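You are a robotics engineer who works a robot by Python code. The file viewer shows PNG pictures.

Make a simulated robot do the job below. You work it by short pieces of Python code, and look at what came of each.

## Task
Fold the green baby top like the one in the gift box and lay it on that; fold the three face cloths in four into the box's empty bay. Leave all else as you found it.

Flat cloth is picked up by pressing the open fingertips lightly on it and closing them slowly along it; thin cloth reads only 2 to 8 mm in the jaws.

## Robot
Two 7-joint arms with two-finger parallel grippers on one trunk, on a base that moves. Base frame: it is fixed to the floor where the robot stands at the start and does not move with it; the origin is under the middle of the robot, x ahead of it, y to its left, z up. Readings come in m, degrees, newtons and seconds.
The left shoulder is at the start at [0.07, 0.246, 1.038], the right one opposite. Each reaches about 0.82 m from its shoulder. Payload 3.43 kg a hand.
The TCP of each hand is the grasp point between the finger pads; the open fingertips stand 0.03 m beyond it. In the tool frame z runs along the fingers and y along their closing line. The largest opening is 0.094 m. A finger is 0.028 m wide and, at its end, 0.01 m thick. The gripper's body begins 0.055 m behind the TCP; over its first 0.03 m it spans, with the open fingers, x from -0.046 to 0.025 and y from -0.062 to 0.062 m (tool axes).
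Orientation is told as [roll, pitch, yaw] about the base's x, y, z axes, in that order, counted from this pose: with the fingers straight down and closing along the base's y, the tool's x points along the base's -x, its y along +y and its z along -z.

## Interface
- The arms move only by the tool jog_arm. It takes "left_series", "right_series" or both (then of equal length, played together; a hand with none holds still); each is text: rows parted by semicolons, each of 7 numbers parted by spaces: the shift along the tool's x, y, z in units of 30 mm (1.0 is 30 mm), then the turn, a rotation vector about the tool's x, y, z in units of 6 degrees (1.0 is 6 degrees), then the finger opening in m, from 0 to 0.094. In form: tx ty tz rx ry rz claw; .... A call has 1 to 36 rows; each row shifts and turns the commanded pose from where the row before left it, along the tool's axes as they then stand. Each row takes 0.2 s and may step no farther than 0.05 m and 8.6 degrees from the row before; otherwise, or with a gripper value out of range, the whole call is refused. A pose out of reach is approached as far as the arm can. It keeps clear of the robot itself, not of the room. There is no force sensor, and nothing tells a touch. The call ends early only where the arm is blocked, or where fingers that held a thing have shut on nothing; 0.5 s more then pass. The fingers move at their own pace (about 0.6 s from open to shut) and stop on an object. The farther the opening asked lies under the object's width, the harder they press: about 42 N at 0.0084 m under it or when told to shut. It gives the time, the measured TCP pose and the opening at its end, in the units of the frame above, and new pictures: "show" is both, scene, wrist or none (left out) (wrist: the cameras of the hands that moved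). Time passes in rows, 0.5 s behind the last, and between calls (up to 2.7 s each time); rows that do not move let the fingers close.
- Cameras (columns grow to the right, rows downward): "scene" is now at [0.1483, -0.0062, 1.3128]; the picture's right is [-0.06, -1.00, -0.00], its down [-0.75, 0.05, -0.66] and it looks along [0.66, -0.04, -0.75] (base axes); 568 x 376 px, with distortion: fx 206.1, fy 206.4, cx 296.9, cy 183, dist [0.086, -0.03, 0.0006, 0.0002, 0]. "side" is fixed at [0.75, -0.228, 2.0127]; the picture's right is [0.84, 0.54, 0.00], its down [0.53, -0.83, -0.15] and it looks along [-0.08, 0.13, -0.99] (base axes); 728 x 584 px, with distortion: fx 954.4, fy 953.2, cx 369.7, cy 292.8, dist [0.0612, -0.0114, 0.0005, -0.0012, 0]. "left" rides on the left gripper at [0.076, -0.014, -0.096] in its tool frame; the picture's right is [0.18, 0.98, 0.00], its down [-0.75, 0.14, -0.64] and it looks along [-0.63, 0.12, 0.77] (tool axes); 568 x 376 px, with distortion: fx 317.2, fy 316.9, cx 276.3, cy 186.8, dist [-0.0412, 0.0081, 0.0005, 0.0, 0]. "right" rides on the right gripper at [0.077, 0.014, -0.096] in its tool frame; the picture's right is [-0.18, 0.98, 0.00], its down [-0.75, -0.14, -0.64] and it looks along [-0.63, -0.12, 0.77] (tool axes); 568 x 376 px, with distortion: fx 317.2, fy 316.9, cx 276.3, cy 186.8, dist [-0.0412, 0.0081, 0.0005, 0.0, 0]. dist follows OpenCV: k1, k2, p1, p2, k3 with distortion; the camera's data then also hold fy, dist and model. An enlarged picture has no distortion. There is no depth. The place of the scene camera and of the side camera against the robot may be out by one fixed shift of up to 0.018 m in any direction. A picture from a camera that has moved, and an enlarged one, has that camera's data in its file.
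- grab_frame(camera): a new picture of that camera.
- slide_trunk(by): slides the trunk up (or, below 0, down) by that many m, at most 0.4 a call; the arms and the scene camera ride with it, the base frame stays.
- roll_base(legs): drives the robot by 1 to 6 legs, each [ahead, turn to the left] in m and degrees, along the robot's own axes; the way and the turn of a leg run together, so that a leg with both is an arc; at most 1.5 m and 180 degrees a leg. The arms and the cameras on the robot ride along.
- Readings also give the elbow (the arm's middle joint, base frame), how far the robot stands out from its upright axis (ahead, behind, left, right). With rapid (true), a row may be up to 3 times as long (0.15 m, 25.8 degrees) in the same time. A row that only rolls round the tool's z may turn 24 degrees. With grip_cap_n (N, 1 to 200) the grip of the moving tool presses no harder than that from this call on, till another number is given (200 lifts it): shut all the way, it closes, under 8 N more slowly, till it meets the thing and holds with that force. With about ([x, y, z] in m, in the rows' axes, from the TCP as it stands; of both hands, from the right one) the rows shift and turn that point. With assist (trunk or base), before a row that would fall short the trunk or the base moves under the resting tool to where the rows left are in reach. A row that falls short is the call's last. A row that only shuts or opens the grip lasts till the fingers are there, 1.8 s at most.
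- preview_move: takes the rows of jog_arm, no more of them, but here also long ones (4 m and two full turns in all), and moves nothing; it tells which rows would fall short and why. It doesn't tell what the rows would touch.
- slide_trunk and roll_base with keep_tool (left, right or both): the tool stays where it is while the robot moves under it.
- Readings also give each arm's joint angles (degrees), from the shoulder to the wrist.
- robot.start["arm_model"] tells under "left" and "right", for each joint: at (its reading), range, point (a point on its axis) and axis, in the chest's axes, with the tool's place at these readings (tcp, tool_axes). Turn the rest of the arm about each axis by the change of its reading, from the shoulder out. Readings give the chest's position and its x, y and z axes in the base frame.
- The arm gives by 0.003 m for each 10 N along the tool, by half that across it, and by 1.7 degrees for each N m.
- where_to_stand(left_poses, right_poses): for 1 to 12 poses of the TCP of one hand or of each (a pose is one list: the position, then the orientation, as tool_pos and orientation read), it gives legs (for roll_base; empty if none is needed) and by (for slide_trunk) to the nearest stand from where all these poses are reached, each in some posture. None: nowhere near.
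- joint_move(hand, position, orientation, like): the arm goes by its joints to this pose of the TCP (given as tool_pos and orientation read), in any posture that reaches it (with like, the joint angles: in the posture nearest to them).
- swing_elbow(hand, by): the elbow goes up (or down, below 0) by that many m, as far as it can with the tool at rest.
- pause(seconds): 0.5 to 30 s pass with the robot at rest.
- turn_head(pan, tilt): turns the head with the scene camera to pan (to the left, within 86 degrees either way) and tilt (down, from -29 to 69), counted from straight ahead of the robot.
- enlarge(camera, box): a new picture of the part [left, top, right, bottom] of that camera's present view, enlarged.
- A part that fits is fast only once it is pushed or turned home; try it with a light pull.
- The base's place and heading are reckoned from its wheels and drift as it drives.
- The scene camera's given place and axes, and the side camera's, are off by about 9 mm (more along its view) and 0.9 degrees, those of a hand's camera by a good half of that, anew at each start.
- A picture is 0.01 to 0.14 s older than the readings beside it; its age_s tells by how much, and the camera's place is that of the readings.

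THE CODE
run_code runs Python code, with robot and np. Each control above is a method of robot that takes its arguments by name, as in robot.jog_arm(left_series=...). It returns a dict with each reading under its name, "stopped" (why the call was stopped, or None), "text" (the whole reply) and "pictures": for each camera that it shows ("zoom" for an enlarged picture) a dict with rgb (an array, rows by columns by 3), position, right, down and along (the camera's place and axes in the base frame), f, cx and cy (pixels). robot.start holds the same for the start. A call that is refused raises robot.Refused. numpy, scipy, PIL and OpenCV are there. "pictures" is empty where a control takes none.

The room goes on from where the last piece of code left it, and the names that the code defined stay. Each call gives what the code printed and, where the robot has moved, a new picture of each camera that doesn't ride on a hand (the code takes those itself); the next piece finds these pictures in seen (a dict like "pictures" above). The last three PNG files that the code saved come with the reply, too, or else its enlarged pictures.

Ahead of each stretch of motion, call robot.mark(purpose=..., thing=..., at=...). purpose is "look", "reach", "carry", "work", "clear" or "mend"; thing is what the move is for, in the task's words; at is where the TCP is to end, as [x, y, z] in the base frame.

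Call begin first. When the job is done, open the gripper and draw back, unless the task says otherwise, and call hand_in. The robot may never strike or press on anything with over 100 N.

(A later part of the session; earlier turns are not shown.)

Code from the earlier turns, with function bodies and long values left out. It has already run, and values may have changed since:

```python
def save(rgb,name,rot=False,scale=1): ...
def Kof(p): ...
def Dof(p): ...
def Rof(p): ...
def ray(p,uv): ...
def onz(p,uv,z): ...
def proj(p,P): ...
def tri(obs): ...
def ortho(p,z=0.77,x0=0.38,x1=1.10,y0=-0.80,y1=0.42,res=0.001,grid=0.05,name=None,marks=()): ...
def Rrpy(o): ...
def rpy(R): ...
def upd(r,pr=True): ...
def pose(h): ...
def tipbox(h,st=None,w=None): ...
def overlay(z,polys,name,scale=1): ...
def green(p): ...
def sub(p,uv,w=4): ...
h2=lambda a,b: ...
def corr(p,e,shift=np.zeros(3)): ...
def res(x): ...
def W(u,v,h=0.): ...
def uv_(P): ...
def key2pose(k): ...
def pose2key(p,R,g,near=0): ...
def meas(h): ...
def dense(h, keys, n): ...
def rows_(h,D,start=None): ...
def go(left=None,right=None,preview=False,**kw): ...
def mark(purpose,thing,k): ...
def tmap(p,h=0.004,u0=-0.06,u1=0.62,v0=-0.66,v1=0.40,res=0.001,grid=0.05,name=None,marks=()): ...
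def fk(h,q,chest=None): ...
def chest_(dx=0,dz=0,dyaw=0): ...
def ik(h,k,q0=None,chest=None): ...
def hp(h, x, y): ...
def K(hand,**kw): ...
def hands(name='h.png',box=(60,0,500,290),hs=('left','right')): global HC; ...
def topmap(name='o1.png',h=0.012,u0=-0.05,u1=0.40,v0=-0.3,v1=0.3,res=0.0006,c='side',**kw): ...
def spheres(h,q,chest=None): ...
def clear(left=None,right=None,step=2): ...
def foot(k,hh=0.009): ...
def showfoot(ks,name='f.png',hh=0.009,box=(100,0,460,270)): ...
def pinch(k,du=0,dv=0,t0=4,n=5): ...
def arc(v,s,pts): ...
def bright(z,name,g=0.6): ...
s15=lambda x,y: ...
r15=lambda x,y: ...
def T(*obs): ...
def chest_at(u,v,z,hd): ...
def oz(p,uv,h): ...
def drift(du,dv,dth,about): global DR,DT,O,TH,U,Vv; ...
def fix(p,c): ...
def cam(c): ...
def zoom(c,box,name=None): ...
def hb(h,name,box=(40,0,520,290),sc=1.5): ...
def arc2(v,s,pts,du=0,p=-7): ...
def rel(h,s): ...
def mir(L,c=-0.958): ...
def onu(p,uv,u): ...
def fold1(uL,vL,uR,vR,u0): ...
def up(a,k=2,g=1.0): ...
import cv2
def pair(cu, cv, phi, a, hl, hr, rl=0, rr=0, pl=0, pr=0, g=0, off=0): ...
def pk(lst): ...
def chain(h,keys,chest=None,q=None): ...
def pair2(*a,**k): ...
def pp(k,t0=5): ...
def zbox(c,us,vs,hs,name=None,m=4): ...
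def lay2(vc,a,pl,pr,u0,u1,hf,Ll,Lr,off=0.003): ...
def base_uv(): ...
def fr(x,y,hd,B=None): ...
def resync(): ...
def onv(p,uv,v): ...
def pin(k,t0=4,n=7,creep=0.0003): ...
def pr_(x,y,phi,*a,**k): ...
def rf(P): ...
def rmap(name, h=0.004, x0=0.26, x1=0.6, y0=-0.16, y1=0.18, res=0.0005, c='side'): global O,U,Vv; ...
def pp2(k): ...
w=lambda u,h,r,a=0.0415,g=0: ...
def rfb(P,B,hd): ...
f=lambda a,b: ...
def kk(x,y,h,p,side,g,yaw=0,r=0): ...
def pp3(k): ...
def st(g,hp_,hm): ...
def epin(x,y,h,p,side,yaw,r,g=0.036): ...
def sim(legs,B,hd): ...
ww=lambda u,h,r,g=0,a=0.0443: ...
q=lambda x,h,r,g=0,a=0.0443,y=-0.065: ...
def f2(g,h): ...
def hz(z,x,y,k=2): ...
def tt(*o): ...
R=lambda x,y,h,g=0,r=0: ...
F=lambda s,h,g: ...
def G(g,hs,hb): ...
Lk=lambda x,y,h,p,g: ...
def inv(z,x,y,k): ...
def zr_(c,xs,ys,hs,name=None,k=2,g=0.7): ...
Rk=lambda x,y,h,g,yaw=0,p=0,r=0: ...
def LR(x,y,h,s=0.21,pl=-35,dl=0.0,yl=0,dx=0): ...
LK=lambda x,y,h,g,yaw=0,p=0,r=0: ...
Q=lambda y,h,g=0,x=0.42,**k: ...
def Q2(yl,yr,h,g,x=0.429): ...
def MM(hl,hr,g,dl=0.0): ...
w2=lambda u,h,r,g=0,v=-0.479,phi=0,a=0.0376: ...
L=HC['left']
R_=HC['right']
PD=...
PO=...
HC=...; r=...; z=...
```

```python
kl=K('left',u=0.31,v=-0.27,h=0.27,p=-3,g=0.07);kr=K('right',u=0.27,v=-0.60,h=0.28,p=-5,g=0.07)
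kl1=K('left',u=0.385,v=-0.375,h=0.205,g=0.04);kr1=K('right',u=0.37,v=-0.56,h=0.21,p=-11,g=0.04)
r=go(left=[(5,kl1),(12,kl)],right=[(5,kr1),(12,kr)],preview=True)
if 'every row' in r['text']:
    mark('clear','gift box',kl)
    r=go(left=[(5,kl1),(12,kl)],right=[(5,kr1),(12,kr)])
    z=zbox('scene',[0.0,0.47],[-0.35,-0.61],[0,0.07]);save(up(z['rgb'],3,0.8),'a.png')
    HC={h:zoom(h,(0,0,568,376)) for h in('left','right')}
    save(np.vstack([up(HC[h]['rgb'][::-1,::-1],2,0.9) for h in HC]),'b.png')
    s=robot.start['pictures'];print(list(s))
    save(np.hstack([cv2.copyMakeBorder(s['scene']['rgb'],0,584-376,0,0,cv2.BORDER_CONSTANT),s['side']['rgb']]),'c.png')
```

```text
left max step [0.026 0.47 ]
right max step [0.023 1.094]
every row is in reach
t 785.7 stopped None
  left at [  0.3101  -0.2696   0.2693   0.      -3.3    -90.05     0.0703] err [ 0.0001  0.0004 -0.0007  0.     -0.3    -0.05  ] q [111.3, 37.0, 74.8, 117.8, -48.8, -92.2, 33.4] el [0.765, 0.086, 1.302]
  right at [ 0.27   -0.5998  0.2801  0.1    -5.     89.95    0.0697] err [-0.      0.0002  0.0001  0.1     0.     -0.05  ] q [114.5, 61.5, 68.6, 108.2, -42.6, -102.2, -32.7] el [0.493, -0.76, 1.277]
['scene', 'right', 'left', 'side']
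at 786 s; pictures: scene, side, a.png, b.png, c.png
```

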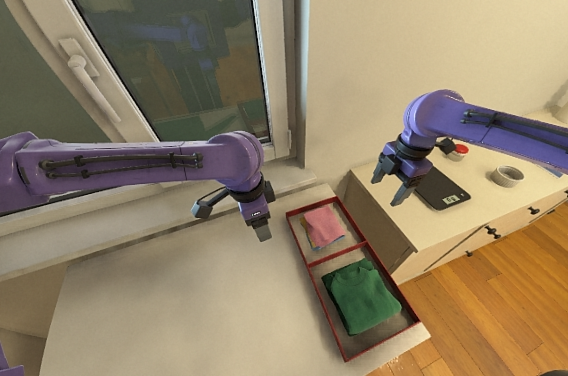

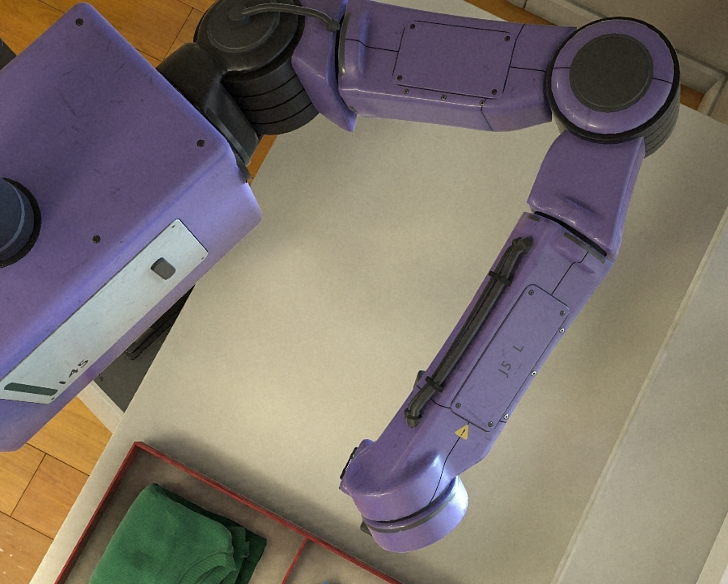

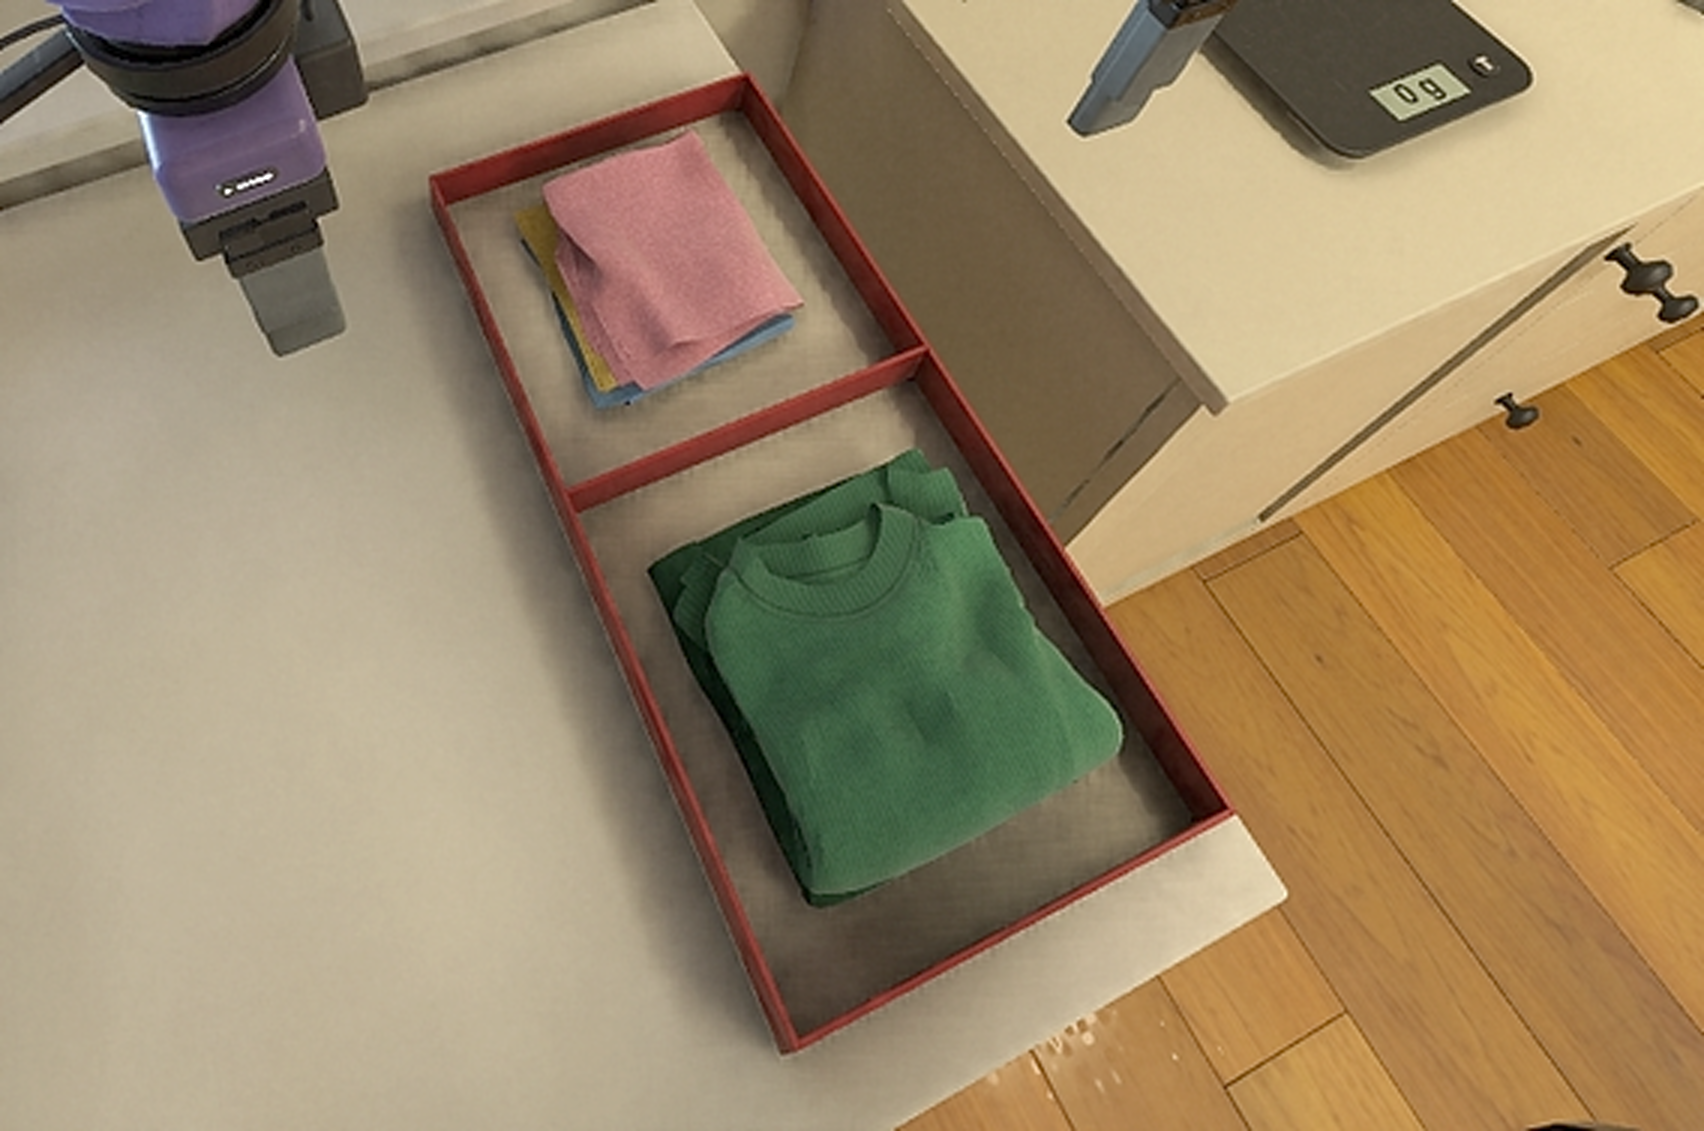

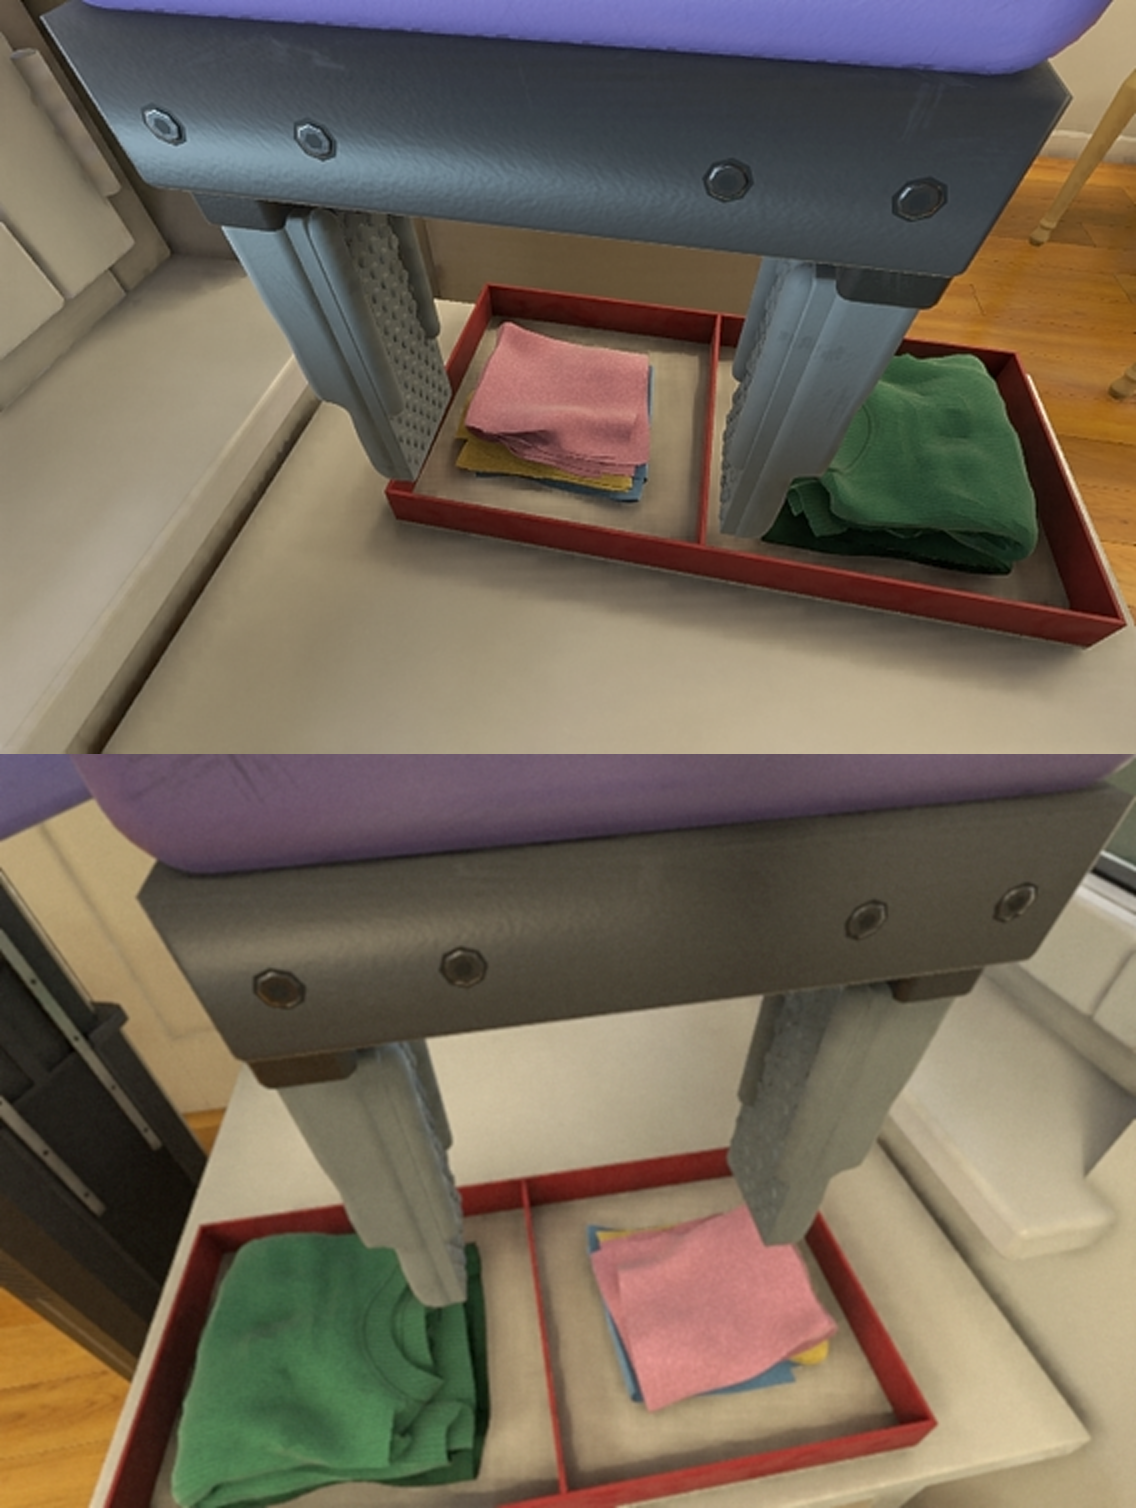

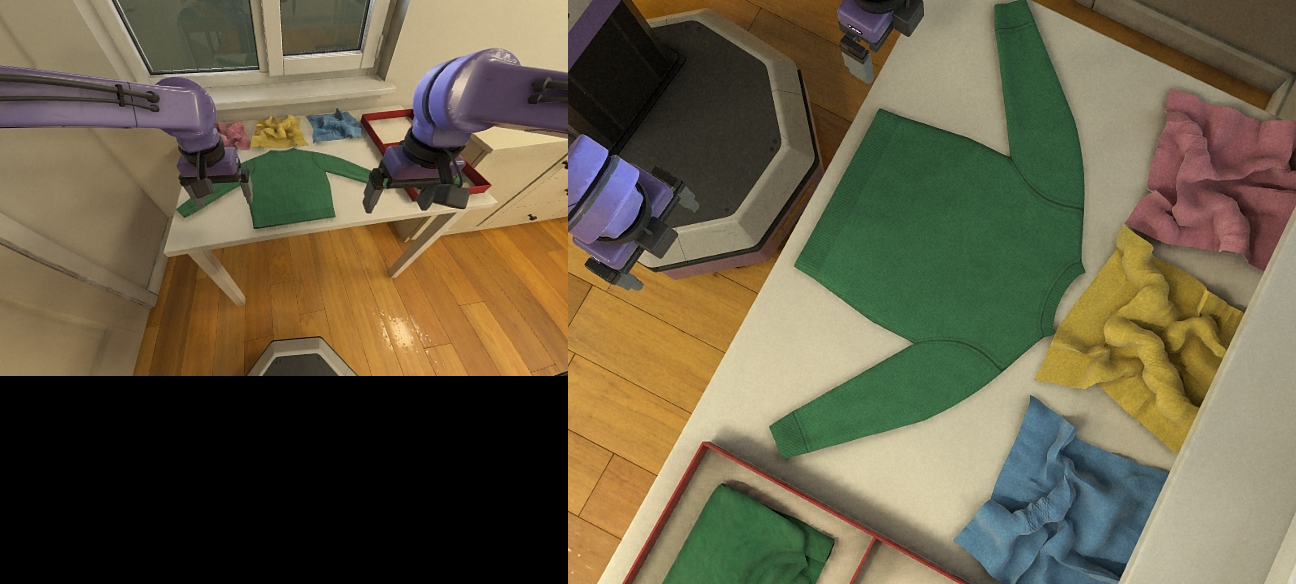

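Request:
hand_in()

```text
Handed in.
```

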